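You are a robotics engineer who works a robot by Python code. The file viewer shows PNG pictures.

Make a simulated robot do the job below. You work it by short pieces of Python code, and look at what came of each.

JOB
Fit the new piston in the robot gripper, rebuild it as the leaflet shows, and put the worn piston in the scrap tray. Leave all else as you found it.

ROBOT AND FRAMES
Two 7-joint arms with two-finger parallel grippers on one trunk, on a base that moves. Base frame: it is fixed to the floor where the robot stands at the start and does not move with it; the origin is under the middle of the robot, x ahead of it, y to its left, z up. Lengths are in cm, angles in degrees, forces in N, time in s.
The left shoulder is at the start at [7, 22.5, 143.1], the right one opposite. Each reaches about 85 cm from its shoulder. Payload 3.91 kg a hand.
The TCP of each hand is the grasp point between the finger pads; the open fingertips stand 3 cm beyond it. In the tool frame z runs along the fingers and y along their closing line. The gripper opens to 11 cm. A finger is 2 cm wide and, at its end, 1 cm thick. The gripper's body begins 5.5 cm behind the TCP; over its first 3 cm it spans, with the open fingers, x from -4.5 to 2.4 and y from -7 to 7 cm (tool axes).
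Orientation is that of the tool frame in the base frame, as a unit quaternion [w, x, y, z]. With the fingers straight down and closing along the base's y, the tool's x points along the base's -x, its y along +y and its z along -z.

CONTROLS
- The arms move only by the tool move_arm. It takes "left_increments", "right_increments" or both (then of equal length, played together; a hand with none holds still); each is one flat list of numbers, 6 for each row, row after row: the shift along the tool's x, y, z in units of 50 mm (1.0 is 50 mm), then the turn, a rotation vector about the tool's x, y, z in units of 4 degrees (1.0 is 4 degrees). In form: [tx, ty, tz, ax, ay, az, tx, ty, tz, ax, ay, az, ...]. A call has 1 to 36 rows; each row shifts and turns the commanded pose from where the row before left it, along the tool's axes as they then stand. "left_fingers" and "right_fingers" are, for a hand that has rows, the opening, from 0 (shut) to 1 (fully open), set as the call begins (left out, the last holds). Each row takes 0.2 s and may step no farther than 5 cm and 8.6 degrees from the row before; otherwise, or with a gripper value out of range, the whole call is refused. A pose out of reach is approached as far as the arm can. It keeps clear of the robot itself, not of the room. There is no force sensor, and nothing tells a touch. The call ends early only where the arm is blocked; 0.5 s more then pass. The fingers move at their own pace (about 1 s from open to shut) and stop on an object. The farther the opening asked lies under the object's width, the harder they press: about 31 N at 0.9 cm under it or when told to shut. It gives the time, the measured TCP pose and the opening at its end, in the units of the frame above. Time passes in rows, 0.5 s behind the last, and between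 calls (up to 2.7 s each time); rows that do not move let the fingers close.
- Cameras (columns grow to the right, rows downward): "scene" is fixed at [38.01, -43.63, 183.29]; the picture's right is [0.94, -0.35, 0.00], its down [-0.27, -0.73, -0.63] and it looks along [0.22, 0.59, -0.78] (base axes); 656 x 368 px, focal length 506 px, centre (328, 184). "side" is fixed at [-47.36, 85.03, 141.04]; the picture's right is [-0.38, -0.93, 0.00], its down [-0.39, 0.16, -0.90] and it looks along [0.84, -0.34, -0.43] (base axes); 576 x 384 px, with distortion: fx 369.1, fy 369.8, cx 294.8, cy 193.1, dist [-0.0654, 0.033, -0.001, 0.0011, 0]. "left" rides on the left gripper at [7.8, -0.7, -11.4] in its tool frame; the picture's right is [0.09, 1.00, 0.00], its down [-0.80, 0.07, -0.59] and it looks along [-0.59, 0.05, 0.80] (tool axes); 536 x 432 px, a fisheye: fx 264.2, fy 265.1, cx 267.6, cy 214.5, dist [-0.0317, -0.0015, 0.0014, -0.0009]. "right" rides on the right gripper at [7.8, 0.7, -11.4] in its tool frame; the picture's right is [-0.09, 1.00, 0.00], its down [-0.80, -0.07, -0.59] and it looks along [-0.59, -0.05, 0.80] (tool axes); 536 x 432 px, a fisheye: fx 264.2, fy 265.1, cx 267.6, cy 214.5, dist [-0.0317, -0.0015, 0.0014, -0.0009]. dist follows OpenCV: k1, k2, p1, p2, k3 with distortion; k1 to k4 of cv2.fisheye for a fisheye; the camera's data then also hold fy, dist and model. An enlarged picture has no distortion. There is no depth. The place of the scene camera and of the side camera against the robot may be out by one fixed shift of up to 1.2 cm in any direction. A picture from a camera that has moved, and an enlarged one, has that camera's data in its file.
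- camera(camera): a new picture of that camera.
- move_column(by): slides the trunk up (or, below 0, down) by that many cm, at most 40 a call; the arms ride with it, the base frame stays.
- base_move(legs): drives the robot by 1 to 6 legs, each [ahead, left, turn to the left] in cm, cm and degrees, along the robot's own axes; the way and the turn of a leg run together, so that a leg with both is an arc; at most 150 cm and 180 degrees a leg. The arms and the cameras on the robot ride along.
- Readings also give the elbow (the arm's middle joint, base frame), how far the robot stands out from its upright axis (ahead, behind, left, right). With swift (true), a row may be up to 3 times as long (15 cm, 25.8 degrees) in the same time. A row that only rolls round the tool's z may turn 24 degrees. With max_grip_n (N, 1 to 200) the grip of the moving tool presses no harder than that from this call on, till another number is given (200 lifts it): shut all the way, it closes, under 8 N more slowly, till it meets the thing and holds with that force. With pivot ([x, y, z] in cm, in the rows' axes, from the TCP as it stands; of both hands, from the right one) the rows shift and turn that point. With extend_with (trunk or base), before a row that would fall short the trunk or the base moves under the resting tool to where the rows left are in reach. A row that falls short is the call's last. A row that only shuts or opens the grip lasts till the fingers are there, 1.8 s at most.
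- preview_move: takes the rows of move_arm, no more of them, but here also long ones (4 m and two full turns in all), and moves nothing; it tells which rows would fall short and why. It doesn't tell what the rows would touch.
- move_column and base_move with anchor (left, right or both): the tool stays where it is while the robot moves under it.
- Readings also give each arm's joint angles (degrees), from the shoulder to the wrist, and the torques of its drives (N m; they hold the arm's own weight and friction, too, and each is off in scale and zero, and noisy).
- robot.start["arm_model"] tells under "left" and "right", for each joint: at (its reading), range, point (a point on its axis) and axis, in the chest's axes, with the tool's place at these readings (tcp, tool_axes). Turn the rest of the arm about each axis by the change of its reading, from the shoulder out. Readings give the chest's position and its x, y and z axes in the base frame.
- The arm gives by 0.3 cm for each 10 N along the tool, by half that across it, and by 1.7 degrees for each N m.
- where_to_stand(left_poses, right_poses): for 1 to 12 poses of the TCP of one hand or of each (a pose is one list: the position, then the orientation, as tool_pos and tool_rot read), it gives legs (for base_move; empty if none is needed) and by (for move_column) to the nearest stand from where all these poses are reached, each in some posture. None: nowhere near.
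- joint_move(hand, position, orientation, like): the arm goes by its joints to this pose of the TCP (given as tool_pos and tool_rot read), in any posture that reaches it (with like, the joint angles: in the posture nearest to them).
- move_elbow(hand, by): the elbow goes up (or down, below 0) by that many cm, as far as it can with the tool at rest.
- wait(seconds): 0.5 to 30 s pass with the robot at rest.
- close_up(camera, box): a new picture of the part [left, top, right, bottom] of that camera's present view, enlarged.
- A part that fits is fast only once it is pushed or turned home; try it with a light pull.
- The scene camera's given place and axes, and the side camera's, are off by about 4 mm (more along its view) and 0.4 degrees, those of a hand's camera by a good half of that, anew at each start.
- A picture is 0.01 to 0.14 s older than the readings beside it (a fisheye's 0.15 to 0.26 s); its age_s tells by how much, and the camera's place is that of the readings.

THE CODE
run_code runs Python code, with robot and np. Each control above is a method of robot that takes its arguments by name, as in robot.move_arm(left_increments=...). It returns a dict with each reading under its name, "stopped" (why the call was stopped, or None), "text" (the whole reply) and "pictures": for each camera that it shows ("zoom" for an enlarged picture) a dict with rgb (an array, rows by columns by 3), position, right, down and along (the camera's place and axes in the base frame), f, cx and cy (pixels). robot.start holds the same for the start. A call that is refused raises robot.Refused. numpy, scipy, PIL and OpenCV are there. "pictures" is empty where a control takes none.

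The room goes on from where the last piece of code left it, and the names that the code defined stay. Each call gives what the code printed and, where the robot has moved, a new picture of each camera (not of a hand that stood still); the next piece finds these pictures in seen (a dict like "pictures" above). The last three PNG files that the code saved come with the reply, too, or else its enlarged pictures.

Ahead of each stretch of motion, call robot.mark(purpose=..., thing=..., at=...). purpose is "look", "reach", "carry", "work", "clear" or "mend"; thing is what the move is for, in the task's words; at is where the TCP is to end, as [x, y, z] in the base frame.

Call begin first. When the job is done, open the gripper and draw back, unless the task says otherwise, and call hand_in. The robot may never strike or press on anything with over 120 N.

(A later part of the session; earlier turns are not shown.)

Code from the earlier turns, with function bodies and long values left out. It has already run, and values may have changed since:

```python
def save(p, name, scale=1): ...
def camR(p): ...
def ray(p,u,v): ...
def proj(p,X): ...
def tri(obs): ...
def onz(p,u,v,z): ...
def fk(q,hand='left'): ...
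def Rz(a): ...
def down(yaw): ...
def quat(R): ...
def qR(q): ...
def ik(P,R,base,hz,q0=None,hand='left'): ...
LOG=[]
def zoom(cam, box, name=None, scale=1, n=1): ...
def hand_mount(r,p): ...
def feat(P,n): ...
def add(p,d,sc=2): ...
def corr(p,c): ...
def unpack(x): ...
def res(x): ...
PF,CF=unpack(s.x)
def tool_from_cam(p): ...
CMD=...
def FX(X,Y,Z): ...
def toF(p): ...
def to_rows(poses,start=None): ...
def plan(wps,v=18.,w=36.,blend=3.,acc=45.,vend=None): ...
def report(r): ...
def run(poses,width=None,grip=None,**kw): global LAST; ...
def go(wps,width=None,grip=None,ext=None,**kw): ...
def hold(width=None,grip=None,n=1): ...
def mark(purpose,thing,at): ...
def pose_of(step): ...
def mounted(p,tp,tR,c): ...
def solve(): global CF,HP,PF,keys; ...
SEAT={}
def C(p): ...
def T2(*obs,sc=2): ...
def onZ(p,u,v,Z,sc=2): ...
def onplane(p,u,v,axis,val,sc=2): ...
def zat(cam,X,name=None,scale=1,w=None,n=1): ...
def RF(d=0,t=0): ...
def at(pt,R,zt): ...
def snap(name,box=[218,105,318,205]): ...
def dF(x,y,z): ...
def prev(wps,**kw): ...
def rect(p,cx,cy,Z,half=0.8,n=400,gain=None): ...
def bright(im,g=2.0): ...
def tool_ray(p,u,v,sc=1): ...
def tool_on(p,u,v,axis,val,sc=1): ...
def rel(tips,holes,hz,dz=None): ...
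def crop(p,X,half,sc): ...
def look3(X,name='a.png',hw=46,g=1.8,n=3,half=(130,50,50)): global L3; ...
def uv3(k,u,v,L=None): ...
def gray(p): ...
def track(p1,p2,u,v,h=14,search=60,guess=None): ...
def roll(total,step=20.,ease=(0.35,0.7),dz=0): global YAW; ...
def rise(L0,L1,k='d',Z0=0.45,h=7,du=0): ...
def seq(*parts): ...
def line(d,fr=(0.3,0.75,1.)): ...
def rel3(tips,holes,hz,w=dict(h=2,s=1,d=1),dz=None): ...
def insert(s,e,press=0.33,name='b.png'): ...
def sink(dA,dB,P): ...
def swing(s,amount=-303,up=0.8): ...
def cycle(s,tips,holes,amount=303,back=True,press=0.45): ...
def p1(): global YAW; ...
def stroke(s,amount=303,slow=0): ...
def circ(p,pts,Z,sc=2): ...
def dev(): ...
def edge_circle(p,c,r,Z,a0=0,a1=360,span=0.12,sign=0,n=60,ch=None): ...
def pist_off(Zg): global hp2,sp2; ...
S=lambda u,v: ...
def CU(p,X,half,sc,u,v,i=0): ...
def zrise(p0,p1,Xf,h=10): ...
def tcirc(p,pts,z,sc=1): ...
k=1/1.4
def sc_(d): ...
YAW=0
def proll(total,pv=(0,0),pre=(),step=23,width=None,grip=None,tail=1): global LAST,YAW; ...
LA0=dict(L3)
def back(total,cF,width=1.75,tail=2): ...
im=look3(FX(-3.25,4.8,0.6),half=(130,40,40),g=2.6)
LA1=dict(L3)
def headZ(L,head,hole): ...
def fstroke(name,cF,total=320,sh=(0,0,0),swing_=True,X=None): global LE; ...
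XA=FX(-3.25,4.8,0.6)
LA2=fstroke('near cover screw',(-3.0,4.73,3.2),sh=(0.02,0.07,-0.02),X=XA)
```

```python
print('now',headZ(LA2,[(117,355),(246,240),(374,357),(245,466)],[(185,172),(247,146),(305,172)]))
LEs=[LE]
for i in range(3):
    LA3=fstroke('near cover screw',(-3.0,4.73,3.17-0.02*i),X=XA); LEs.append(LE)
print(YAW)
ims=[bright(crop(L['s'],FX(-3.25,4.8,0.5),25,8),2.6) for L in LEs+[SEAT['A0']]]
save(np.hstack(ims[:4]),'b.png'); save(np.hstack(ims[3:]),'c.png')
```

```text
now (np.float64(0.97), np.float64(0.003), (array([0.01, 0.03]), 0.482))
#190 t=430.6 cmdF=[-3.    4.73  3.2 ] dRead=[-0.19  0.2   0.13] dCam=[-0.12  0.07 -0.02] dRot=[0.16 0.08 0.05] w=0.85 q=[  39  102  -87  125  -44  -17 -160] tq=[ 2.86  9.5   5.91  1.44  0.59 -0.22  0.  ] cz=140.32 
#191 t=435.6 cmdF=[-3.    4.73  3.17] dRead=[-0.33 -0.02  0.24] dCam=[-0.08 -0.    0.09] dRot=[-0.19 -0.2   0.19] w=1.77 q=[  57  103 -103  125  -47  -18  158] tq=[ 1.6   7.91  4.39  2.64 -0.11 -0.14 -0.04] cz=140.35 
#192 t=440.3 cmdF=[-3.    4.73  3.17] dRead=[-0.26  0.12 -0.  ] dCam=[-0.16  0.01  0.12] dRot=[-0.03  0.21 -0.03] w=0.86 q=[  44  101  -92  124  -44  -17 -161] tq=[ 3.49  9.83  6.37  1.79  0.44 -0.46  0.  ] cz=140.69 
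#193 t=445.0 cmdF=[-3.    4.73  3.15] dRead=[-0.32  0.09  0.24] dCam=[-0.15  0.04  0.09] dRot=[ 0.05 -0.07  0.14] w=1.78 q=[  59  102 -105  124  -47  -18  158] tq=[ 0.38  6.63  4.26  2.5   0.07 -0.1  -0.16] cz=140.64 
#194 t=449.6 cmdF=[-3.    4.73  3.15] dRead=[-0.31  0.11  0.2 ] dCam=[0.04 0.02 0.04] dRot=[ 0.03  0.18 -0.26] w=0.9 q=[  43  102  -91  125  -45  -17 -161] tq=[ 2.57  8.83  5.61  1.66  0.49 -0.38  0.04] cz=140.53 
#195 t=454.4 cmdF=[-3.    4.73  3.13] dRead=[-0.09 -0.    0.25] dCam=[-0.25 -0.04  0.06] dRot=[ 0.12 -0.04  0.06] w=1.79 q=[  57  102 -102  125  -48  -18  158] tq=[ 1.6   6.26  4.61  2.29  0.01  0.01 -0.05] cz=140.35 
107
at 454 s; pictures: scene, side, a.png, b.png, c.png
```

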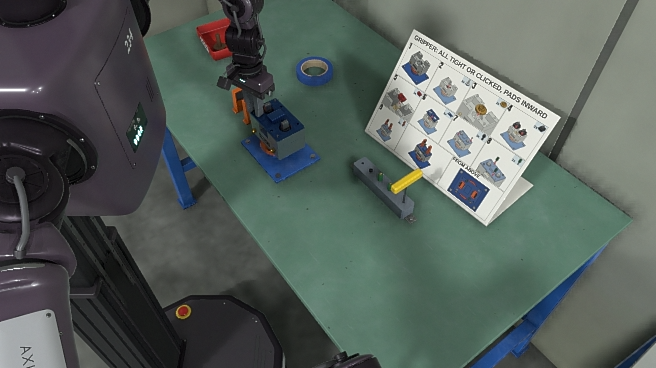

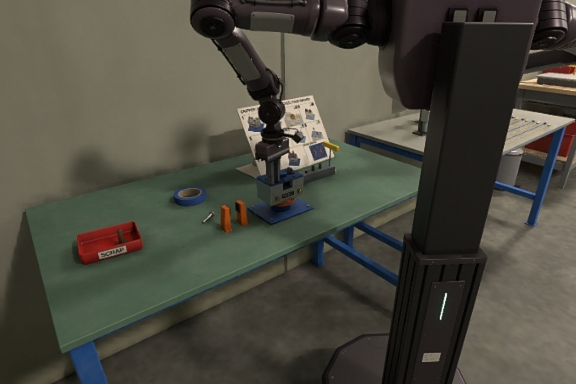

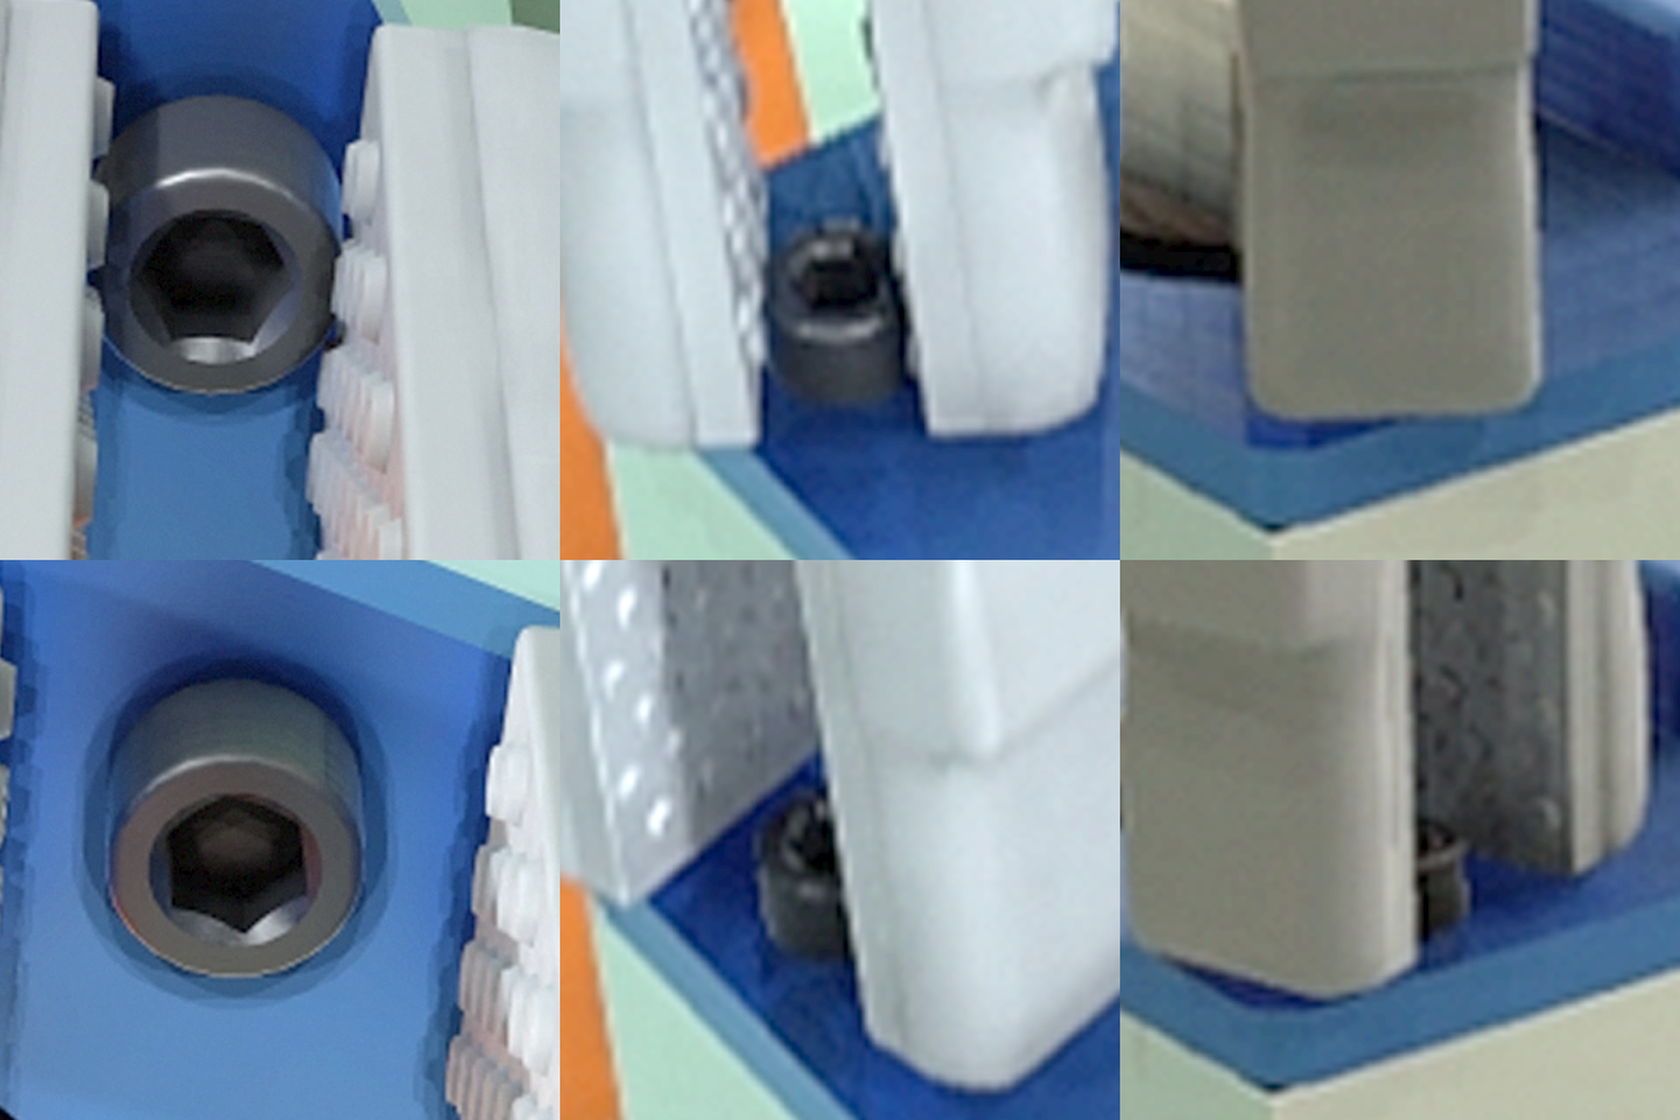

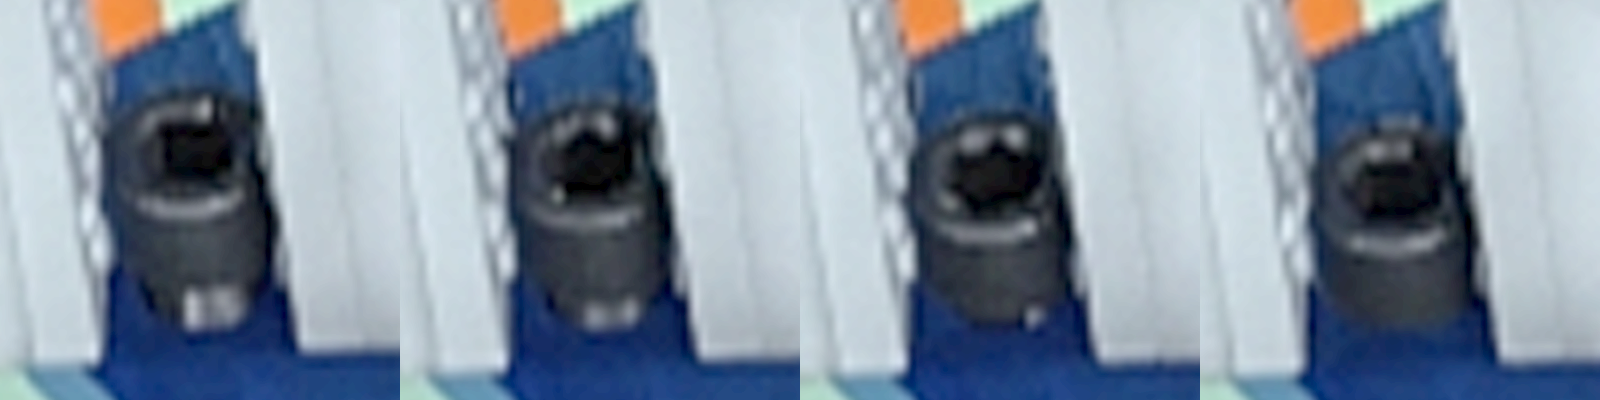

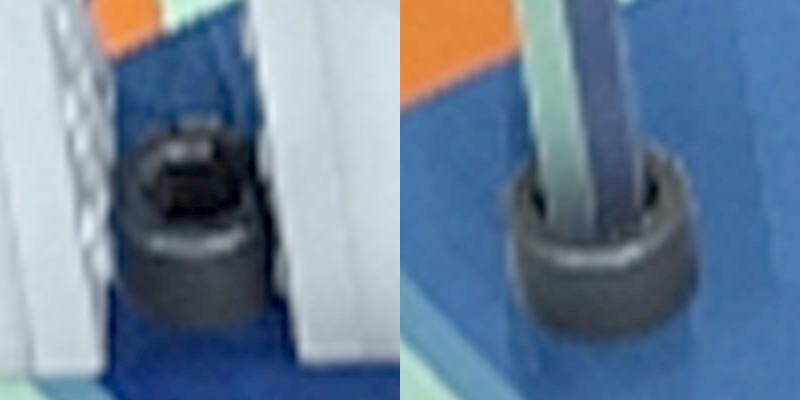

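```python
LA4=fstroke('near cover screw',None,X=XA,swing_=False); LEs.append(LE)
ims=[bright(crop(L['s'],FX(-3.25,4.8,0.5),25,8),2.6) for L in LEs[-2:]+[SEAT['A0']]]
save(np.hstack(ims),'c.png')
```

```text
#196 t=459.0 cmdF=[-3.    4.73  3.13] dRead=[-0.18  0.12  0.01] dCam=[-0.14  0.16 -0.02] dRot=[0.32 0.07 0.05] w=0.85 q=[  42  102  -90  125  -45  -17 -160] tq=[ 3.54  9.01  6.19  3.03  0.43 -0.06 -0.02] cz=140.62
at 459 s; pictures: scene, left, side, a.png, c.png
```

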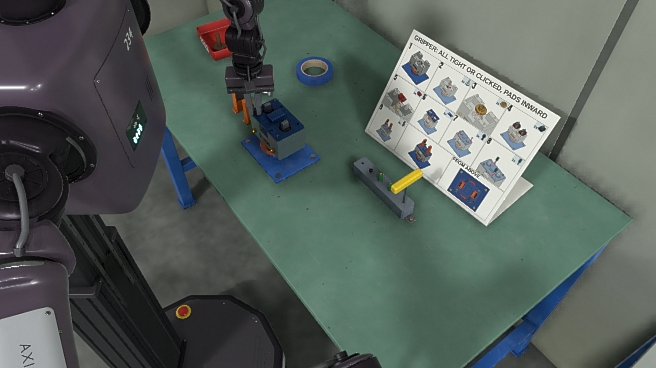

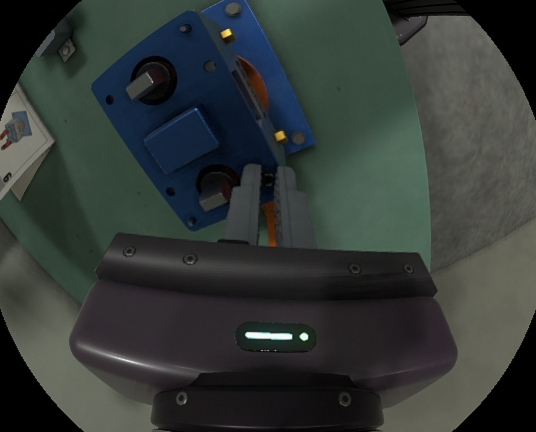

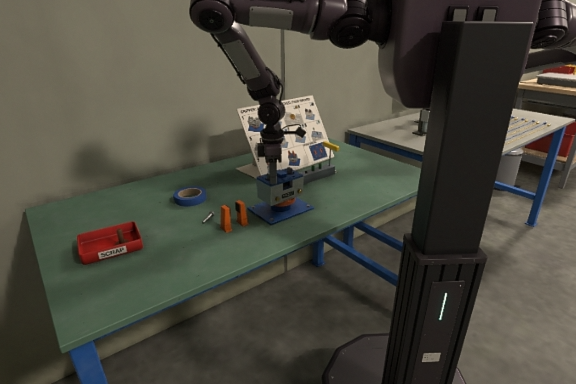

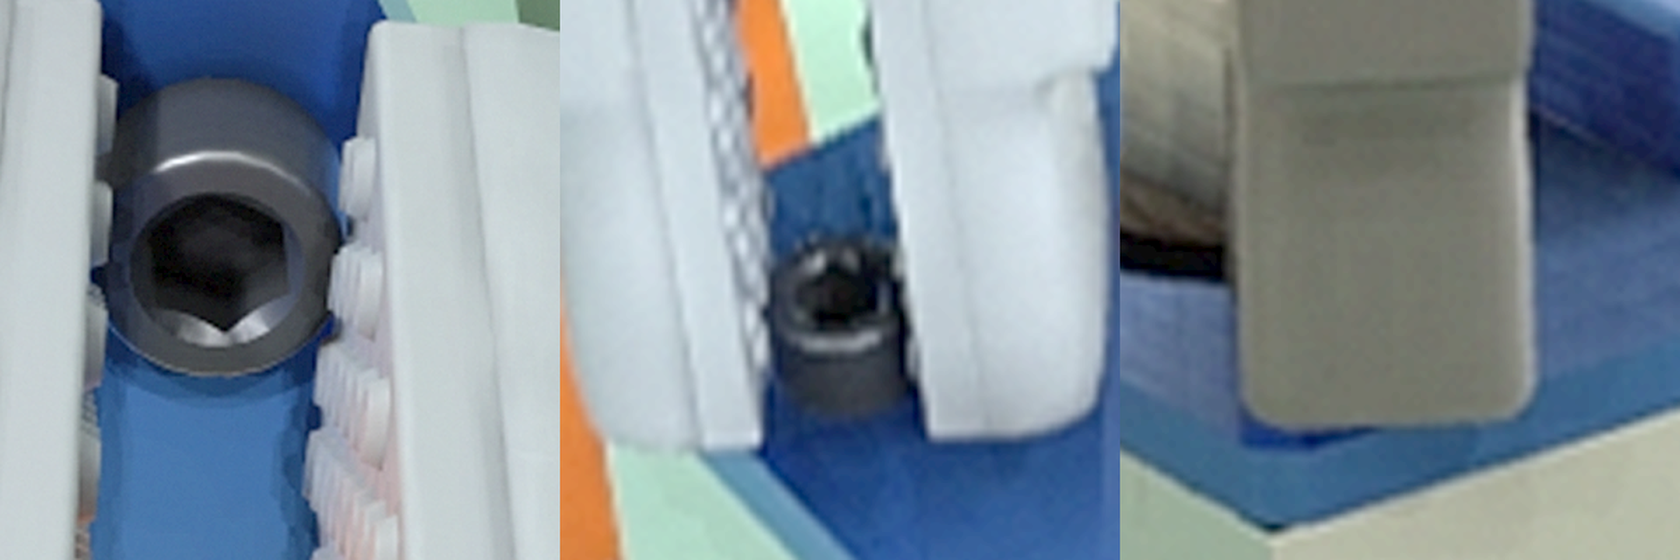

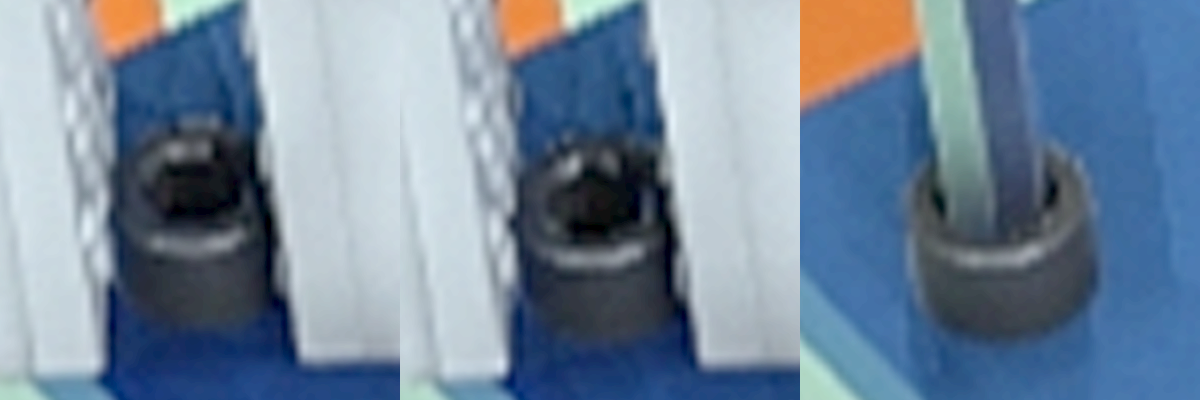

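```python
mark('clear','near cover screw',CMD[0]+[0,0,3.5])
hold(1.9)
hA=zat('left',XA,w=46,n=4); save(rect(hA,-3.2,4.75,0.55,gain=2.6),'c.png',2)
p=FX(13.1,-22.25,-5.78); R=RF()
mark('reach','far cover screw',p)
poses=plan([(CMD[0]+[0,0,3.6],RF(-208)),(FX(3,-6,7),RF(-125)),(p+[0,0,8.5],RF(-32)),(p+[0,0,1.0],R,10)],blend=[1.5,4,3],v=22,w=41)
print(len(poses),np.abs(np.array(to_rows(poses)).reshape(-1,6)[:,3:]).max()*4)
print(np.round([toF(a[0]) for a in poses],1))
run(poses+[poses[-1]]*2); YAW=0
im=look3(FX(13.0,-22.27,-8.25),half=(130,40,40))
```

```text
#197 t=460.6 cmdF=[-3.    4.73  3.13] dRead=[-0.21  0.15  0.1 ] dCam=[-0.08  0.02  0.14] dRot=[-0.03 -0.35  0.04] w=1.87 q=[  42  102  -90  125  -44  -17 -160] tq=[ 1.26  9.1   4.33  2.77  0.03 -0.06 -0.09] cz=140.54 
29 8.183856283176
[[ -3.    4.7   4. ]
 [ -3.    4.6   6.4]
 [ -2.4   3.7   6.8]
 [ -1.8   2.7   6.8]
 [ -1.3   1.6   6.8]
 [ -0.7   0.5   6.8]
 [ -0.1  -0.5   6.9]
 [  0.5  -1.6   6.9]
 [  1.1  -2.6   6.9]
 [  1.7  -3.7   6.9]
 [  2.3  -4.7   7. ]
 [  2.9  -5.9   6.9]
 [  3.7  -7.2   6.7]
 [  4.6  -8.6   6.3]
 [  5.5 -10.    5.9]
 [  6.4 -11.5   5.6]
 [  7.3 -12.9   5.2]
 [  8.2 -14.3   4.8]
 [  9.1 -15.7   4.4]
 [  9.9 -17.2   4.1]
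 [ 10.8 -18.6   3.7]
 [ 11.7 -20.    3.3]
 [ 12.5 -21.3   3. ]
 [ 12.9 -22.    2.2]
 [ 13.1 -22.2   1. ]
 [ 13.1 -22.2  -0.8]
 [ 13.1 -22.2  -2.7]
 [ 13.1 -22.2  -4.3]
 [ 13.1 -22.2  -4.8]]
#198 t=467.1 cmdF=[ 13.1  -22.25  -4.78] dRead=[-0.17  0.08  0.13] dCam=[-0.11  0.02  0.19] dRot=[0.31 0.14 0.02] w=1.87 q=[ 53  40 -75  64 -68 -20  53] tq=[15.47  3.69  5.88  2.66 -0.07 -0.14 -0.07] cz=140.41
at 467 s; pictures: scene, left, side, c.png, a.png
```

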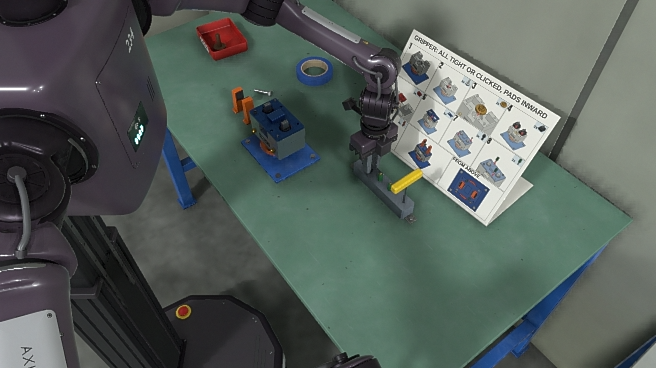

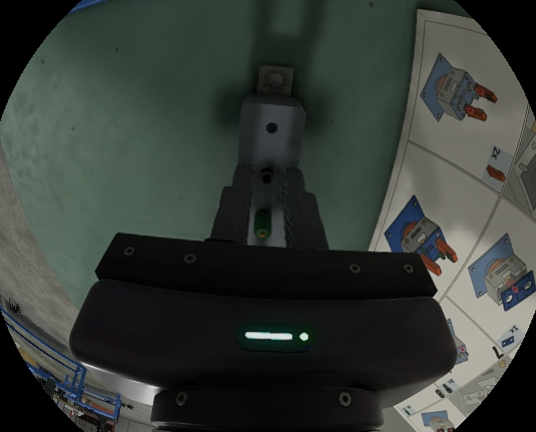

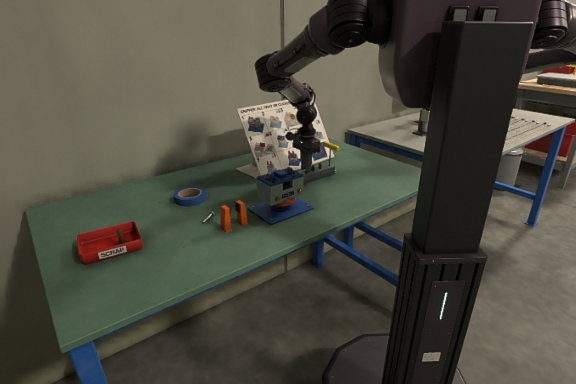

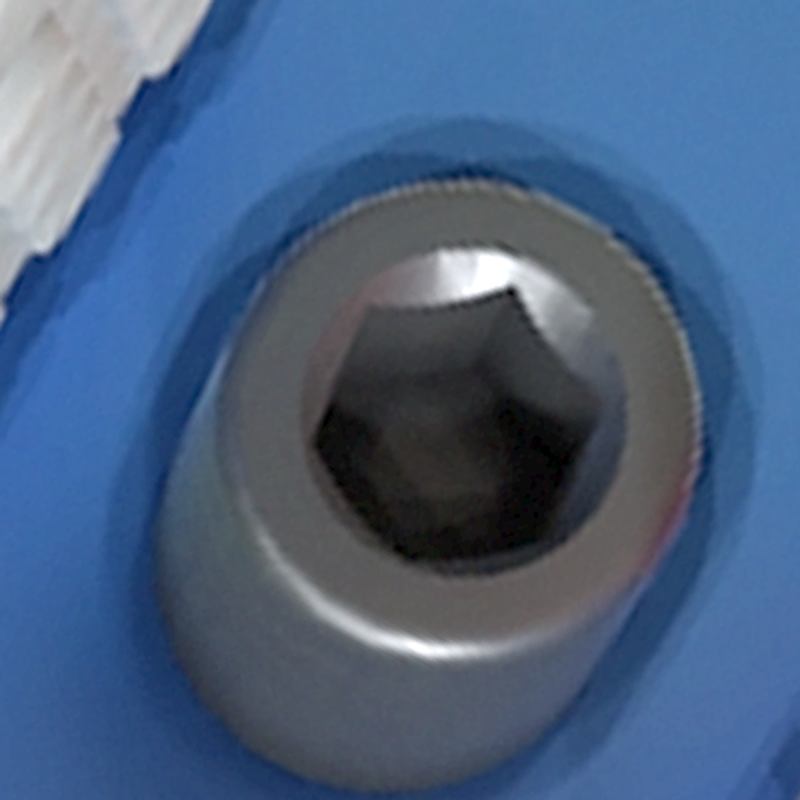

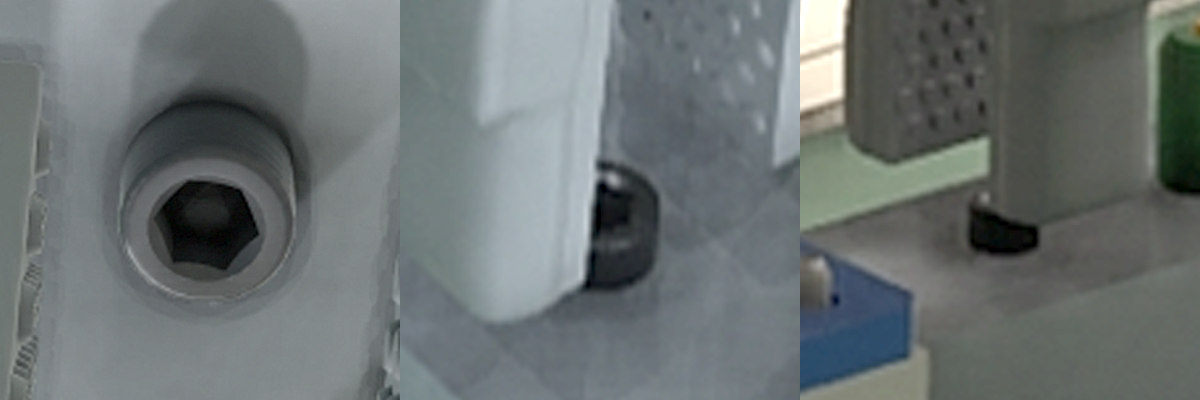

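```python
pts=[uv3('h',*a) for a in [(119,231),(203,307),(294,235),(209,156)]]
for z in (3.5,3.65): print(z,tcirc(L3['h'],pts,z))
c,_=tcirc(L3['h'],pts,3.58)
p=CMD[0]+CMD[1]@np.array([c[0],c[1]-0.02,0]); p[2]=FX(0,0,-5.78)[2]; print(toF(p))
assert np.abs(c).max()<0.4
mark('reach','far cover screw',p)
run(line(p-CMD[0],(0.25,0.65,0.92,1.)))
r=hold(0,n=2)
h=zoom('left',[218,105,318,205],n=3); save(np.hstack([bright(h['rgb'],2.0),bright(SEAT['screwA']['h']['rgb'],2.0)]),'b.png',1.5)
```

```text
3.5 (array([-0.24, -0.04]), 0.482)
3.65 (array([-0.32, -0.04]), 0.487)
[ 13.04 -22.53  -5.78]
#199 t=468.1 cmdF=[ 13.04 -22.53  -5.78] dRead=[-0.22  0.06  0.23] dCam=[-0.04  0.16  0.11] dRot=[ 0.29  0.19 -0.1 ] w=1.87 q=[ 52  39 -75  62 -67 -20  52] tq=[14.57  4.56  5.72  2.64  0.07 -0.04  0.01] cz=140.42 
#200 t=469.1 cmdF=[ 13.04 -22.53  -5.78] dRead=[-0.18  0.09  0.29] dCam=[-0.03  0.04  0.13] dRot=[-0.05 -0.31 -0.03] w=0.89 q=[ 52  39 -75  63 -66 -20  52] tq=[13.44  4.71  5.16  2.89  0.1  -0.15 -0.03] cz=140.41
at 469 s; pictures: scene, left, side, b.png
```

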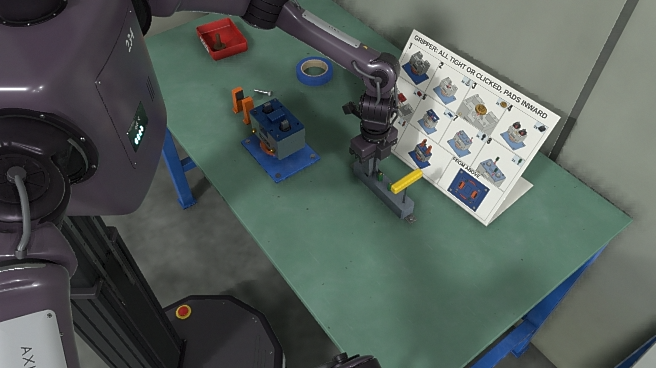

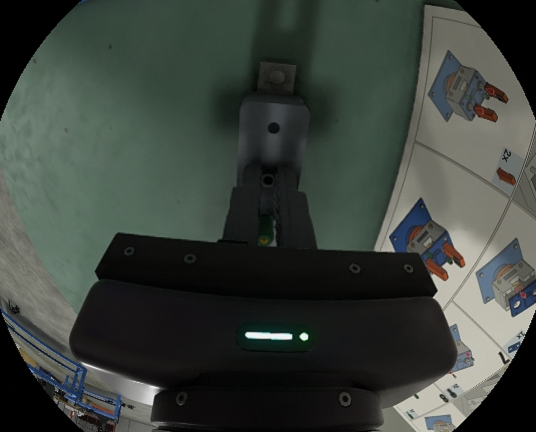

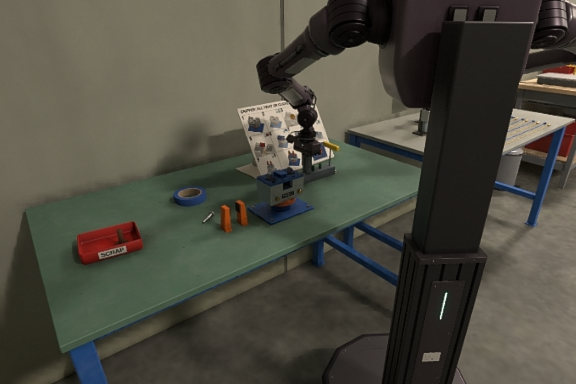

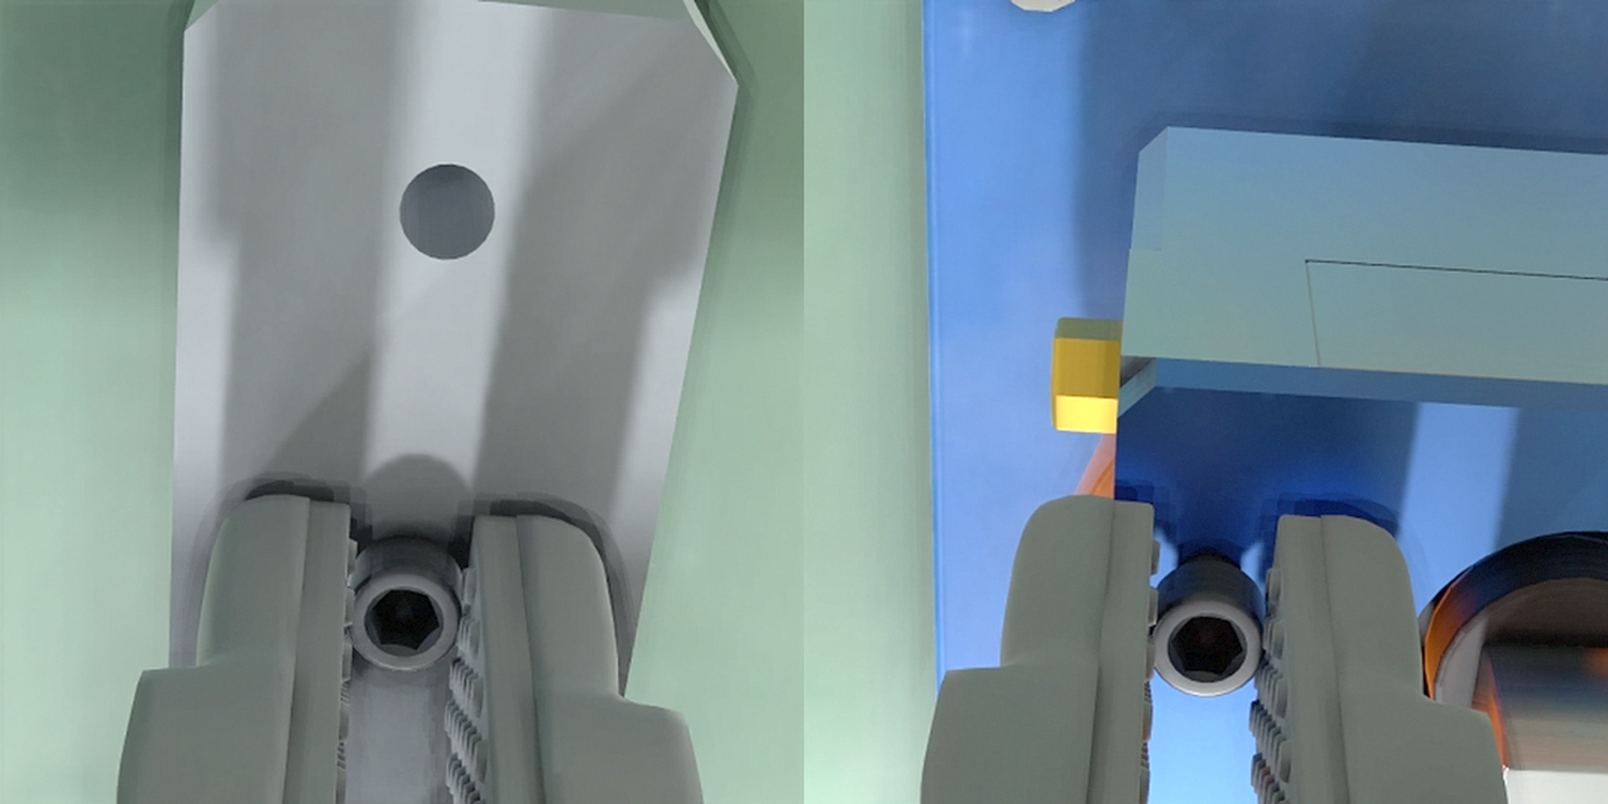

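```python
print(tcirc(h,[(352,618),(405,668),(460,621),(407,572)],2.6,1.5))
tgt=FX(3.42,-4.98,4.68)
mark('carry','far cover screw',FX(3.42,-4.98,3.4))
poses=plan([(CMD[0]+[0,0,2.0],RF(),8),(CMD[0]+[0,0,6.5],RF()),(FX(7.5,-12.5,7.4),RF()),(tgt+[0,0,2.6],RF()),(tgt,RF(),8)],blend=[0,3.5,3,1.3],v=22)
print(np.round([toF(a[0]) for a in poses],1))
run(poses+[poses[-1]]*2)
im=look3(FX(3.25,-4.8,0.4),half=(130,40,40),g=2.6)
save(im,'a.png',1.4)
```

```text
(array([0.13, 0.02]), 0.45)
[[ 13.  -22.5  -5. ]
 [ 13.  -22.5  -3.4]
 [ 13.  -22.5  -0.8]
 [ 12.  -20.6   2. ]
 [ 10.2 -17.5   4.1]
 [  8.5 -14.3   6.2]
 [  6.7 -11.    7.3]
 [  5.   -8.    7.3]
 [  3.9  -5.8   7.3]
 [  3.4  -5.    6.5]
 [  3.4  -5.    5.2]
 [  3.4  -5.    4.7]]
#201 t=472.2 cmdF=[ 3.42 -4.98  4.68] dRead=[-0.26  0.07  0.25] dCam=[-0.1  -0.03  0.17] dRot=[-0.08 -0.22  0.03] w=0.89 q=[ 50  84 -80 116 -65 -16  65] tq=[ 6.6   6.94  6.42  1.97 -0.06  0.02 -0.02] cz=140.46
at 472 s; pictures: scene, left, side, a.png
```

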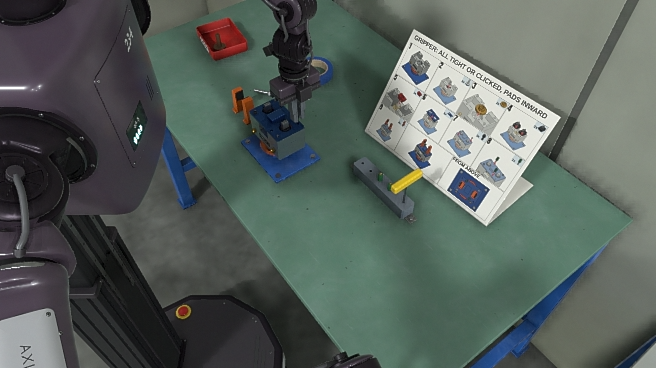

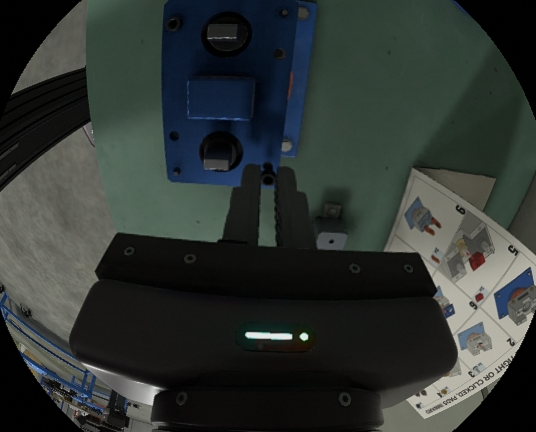

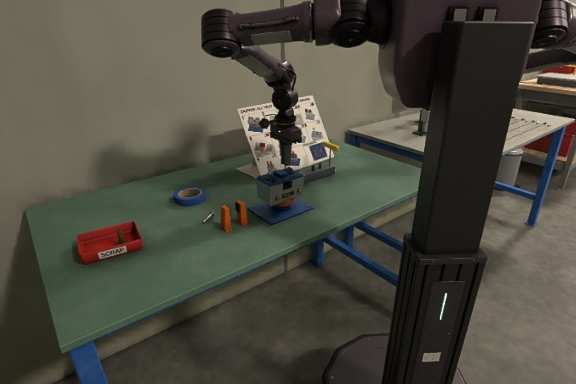

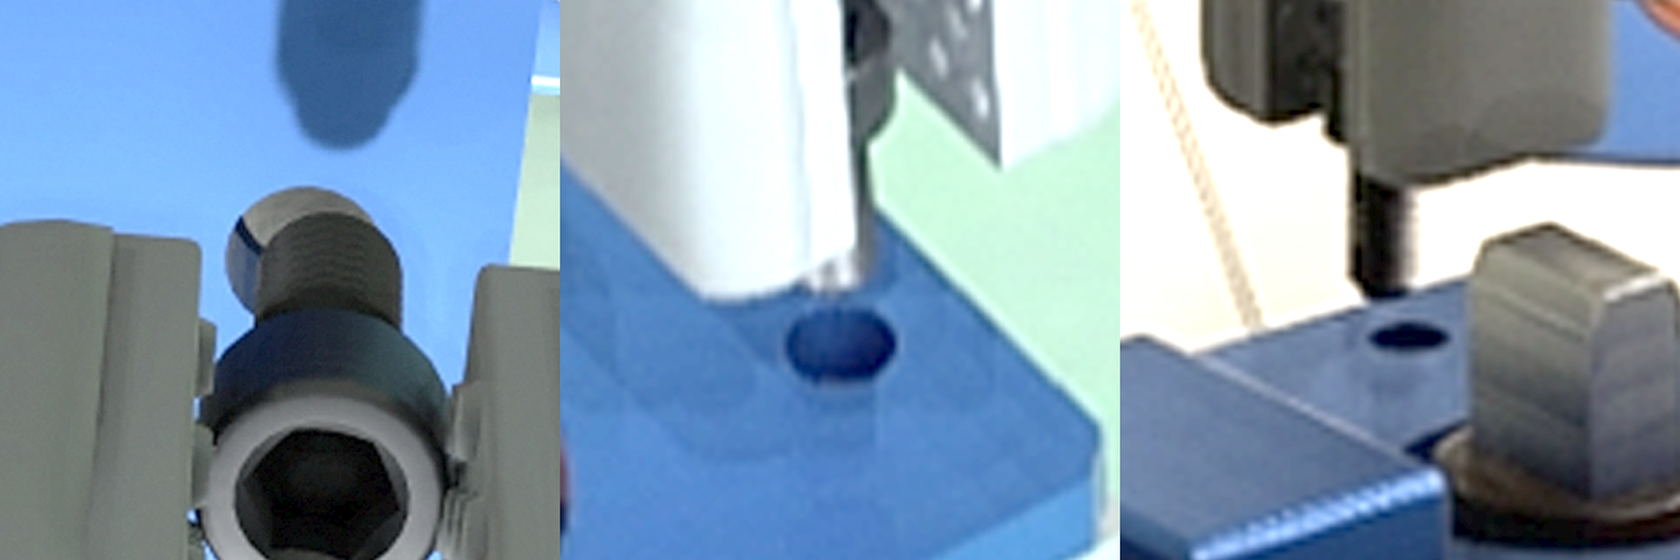

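```python
e1=rel3(sc_(dict(s=(826,267),d=(1383,287))),sc_(dict(s=(841,346),d=(1409,336))),-0.05); print(e1)
e=rel3(sc_(dict(h=(331,266),s=(826,267),d=(1383,287))),sc_(dict(h=(306,257),s=(841,346),d=(1409,336))),-0.05); print(e)
e=e[0]; assert np.abs(e[:2]).max()<0.35 and 0.3<e[2]<0.7
mark('carry','far cover screw',CMD[0]+dF(-e[0],-e[1],-1.3))
run(line(dF(-e[0],-e[1],-(e[2]-0.17)),(0.5,1.,1.,1.)))
im=look3(FX(3.25,-4.8,0.4),half=(130,40,40),g=2.6)
save(im,'a.png',1.4)
```

```text
(array([0.06, 0.21, 0.45]), array([ 0.,  0.,  0., -0., -0., -0.]))
(array([0.08, 0.19, 0.45]), array([-0.01,  0.01, -0.  ,  0.02, -0.01,  0.  ,  0.  , -0.  ,  0.01]))
#202 t=473.1 cmdF=[ 3.34 -5.17  4.4 ] dRead=[-0.32  0.09  0.21] dCam=[-0.11 -0.01  0.2 ] dRot=[-0.08 -0.2  -0.1 ] w=0.89 q=[ 50  83 -80 115 -64 -16  65] tq=[ 6.38  7.61  6.23  2.6   0.05 -0.09 -0.04] cz=140.46
at 473 s; pictures: scene, left, side, a.png
```

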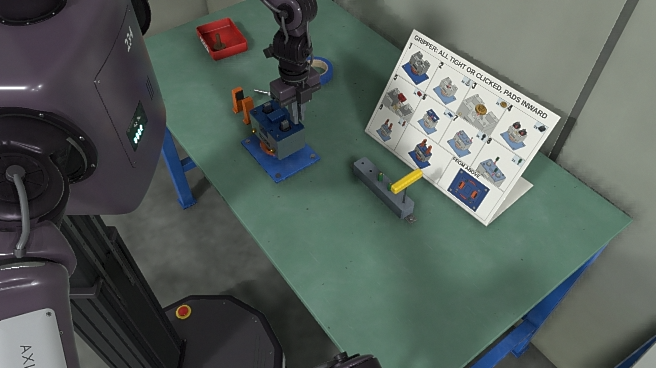

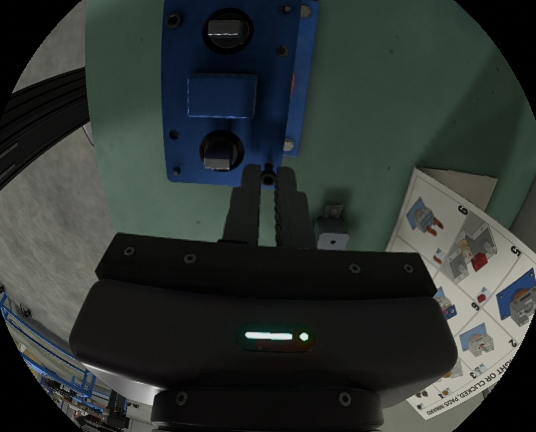

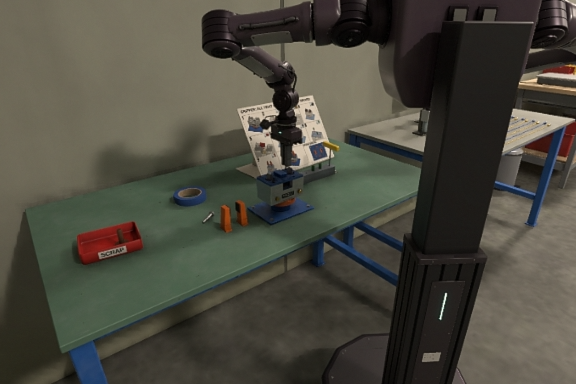

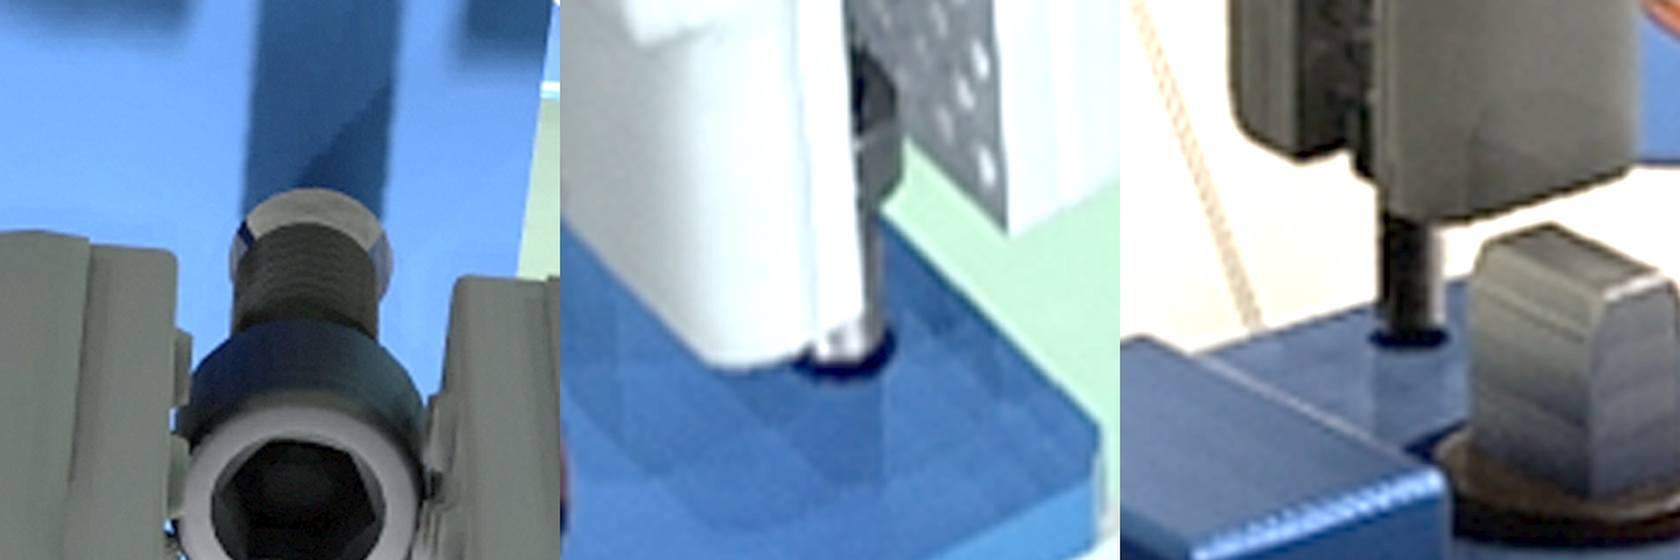

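```python
e=rel3(sc_(dict(h=(307,277),s=(835,335),d=(1411,327))),sc_(dict(h=(313,258),s=(841,346),d=(1409,336))),-0.05); print(e)
mark('carry','far cover screw',CMD[0]+dF(0.03,0.0,-0.95))
run([(CMD[0]+dF(0.03,0.01,-z),CMD[1]) for z in (0.08,0.28,0.52,0.76,0.95,0.95)])
XB=FX(3.25,-4.8,0.6)
im=look3(XB,half=(130,40,40),g=2.6); LB0=dict(L3)
save(im,'a.png',1.4)
```

```text
(array([-0.02, -0.02,  0.11]), array([-0.01,  0.02, -0.01,  0.01, -0.02, -0.01, -0.  , -0.02,  0.03]))
#203 t=474.4 cmdF=[ 3.37 -5.16  3.45] dRead=[-0.34  0.01  0.17] dCam=[-0.07  0.06  0.09] dRot=[ 0.08 -0.01 -0.02] w=0.89 q=[ 49  82 -80 114 -63 -17  64] tq=[ 5.8   7.33  5.8   1.86  0.37 -0.29 -0.05] cz=140.46
at 474 s; pictures: scene, left, side, a.png
```

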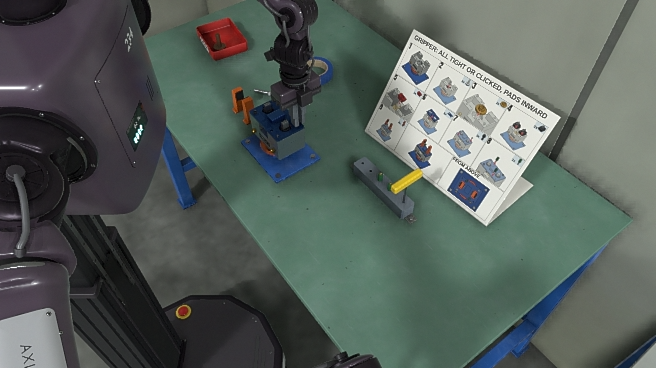

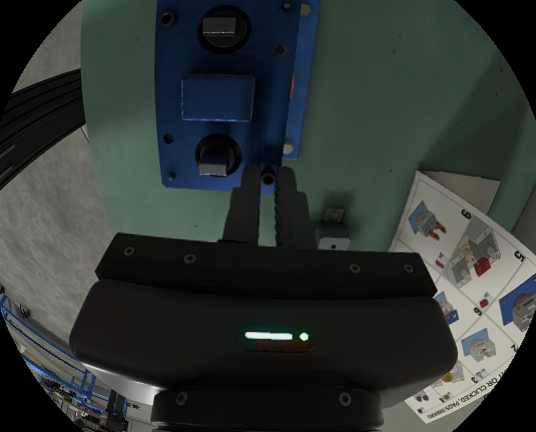

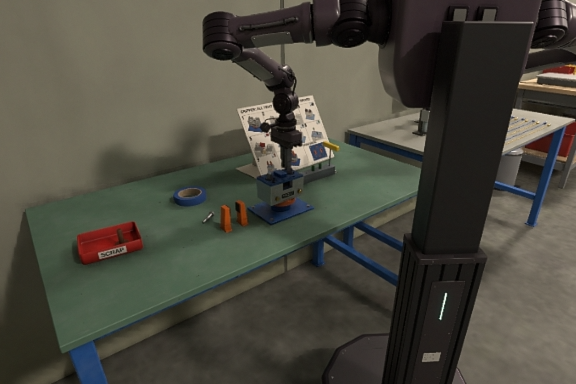

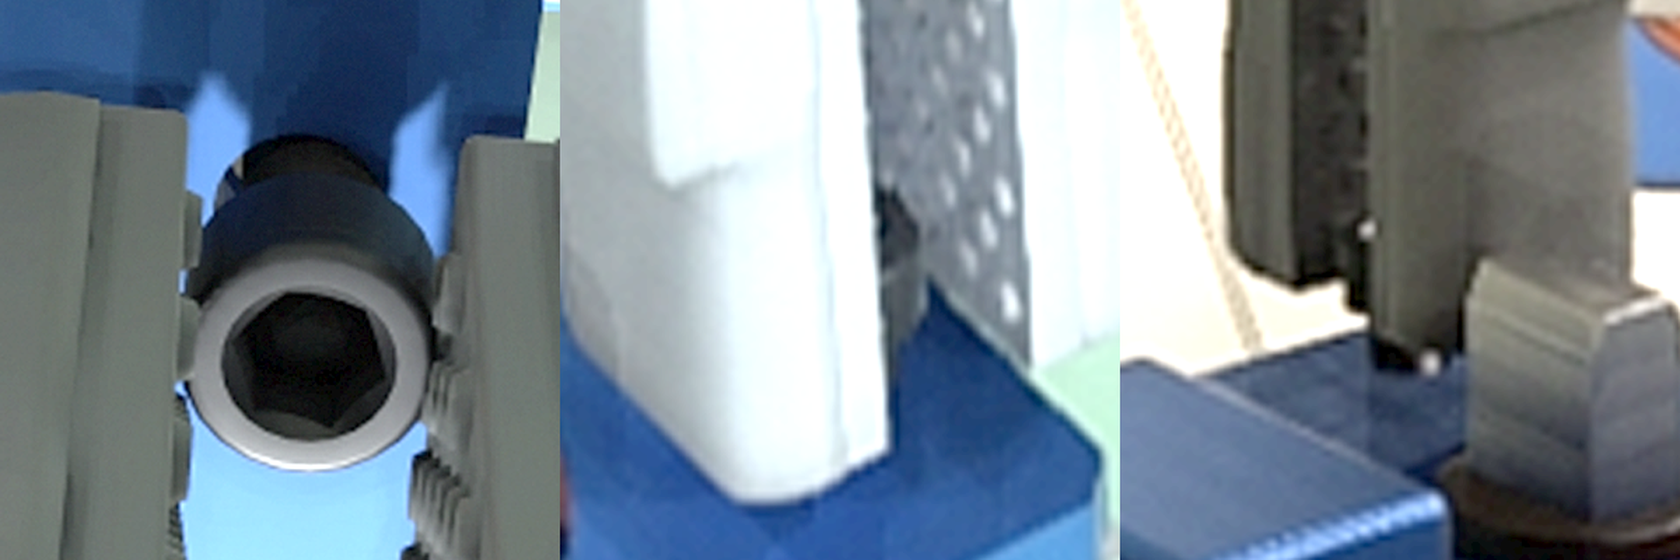

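```python
res=headZ(LB0,[(187,362),(311,254),(432,366),(308,471)],[(222,180),(305,134),(385,180)]); print(res)
pv=tcirc(LB0['h'],[uv3('h',u*k,v*k,LB0) for u,v in [(187,362),(311,254),(432,366),(308,471)]],2.54)[0]; print(pv)
pv=(float(pv[0]),0.0)
cen=toF(CMD[0]+CMD[1]@np.array([pv[0],0,0])); print('centre',cen)
YAW=0
mark('work','far cover screw',CMD[0]+[0,0,-0.2])
proll(-225,pv,pre=[(0,0,-0.11),(0,0,-0.2)],tail=1)
im0=look3(XB,half=(130,40,40),g=2.6); LBe=[dict(L3)]
back(320,(cen[0],cen[1],3.22)); print(YAW)
im=look3(XB,half=(130,40,40),g=2.6); save(np.vstack([im0,im]),'a.png',1.4); LB1=dict(L3)
```

```text
(np.float64(1.19), np.float64(0.025), (array([0.29, 0.  ]), 0.454))
[0.18 0.01]
centre [ 3.37 -4.98  3.45]
#204 t=477.6 cmdF=[ 3.5  -4.85  3.25] dRead=[-0.13  0.16  0.4 ] dCam=[-0.1   0.14  0.32] dRot=[ 0.07 -0.28  0.38] w=0.86 q=[  55   83  -87  114  -62  -16 -161] tq=[5.34 6.1  5.12 3.18 0.52 0.11 0.02] cz=140.61 
#205 t=482.5 cmdF=[ 3.37 -4.98  3.22] dRead=[-0.26  0.11  0.16] dCam=[-0.17  0.12  0.12] dRot=[-0.09 -0.16  0.05] w=1.78 q=[ 44  82 -75 114 -63 -17 158] tq=[ 6.83  8.21  5.85  2.35  0.16  0.05 -0.09] cz=140.28 
95
at 482 s; pictures: scene, left, side, a.png
```

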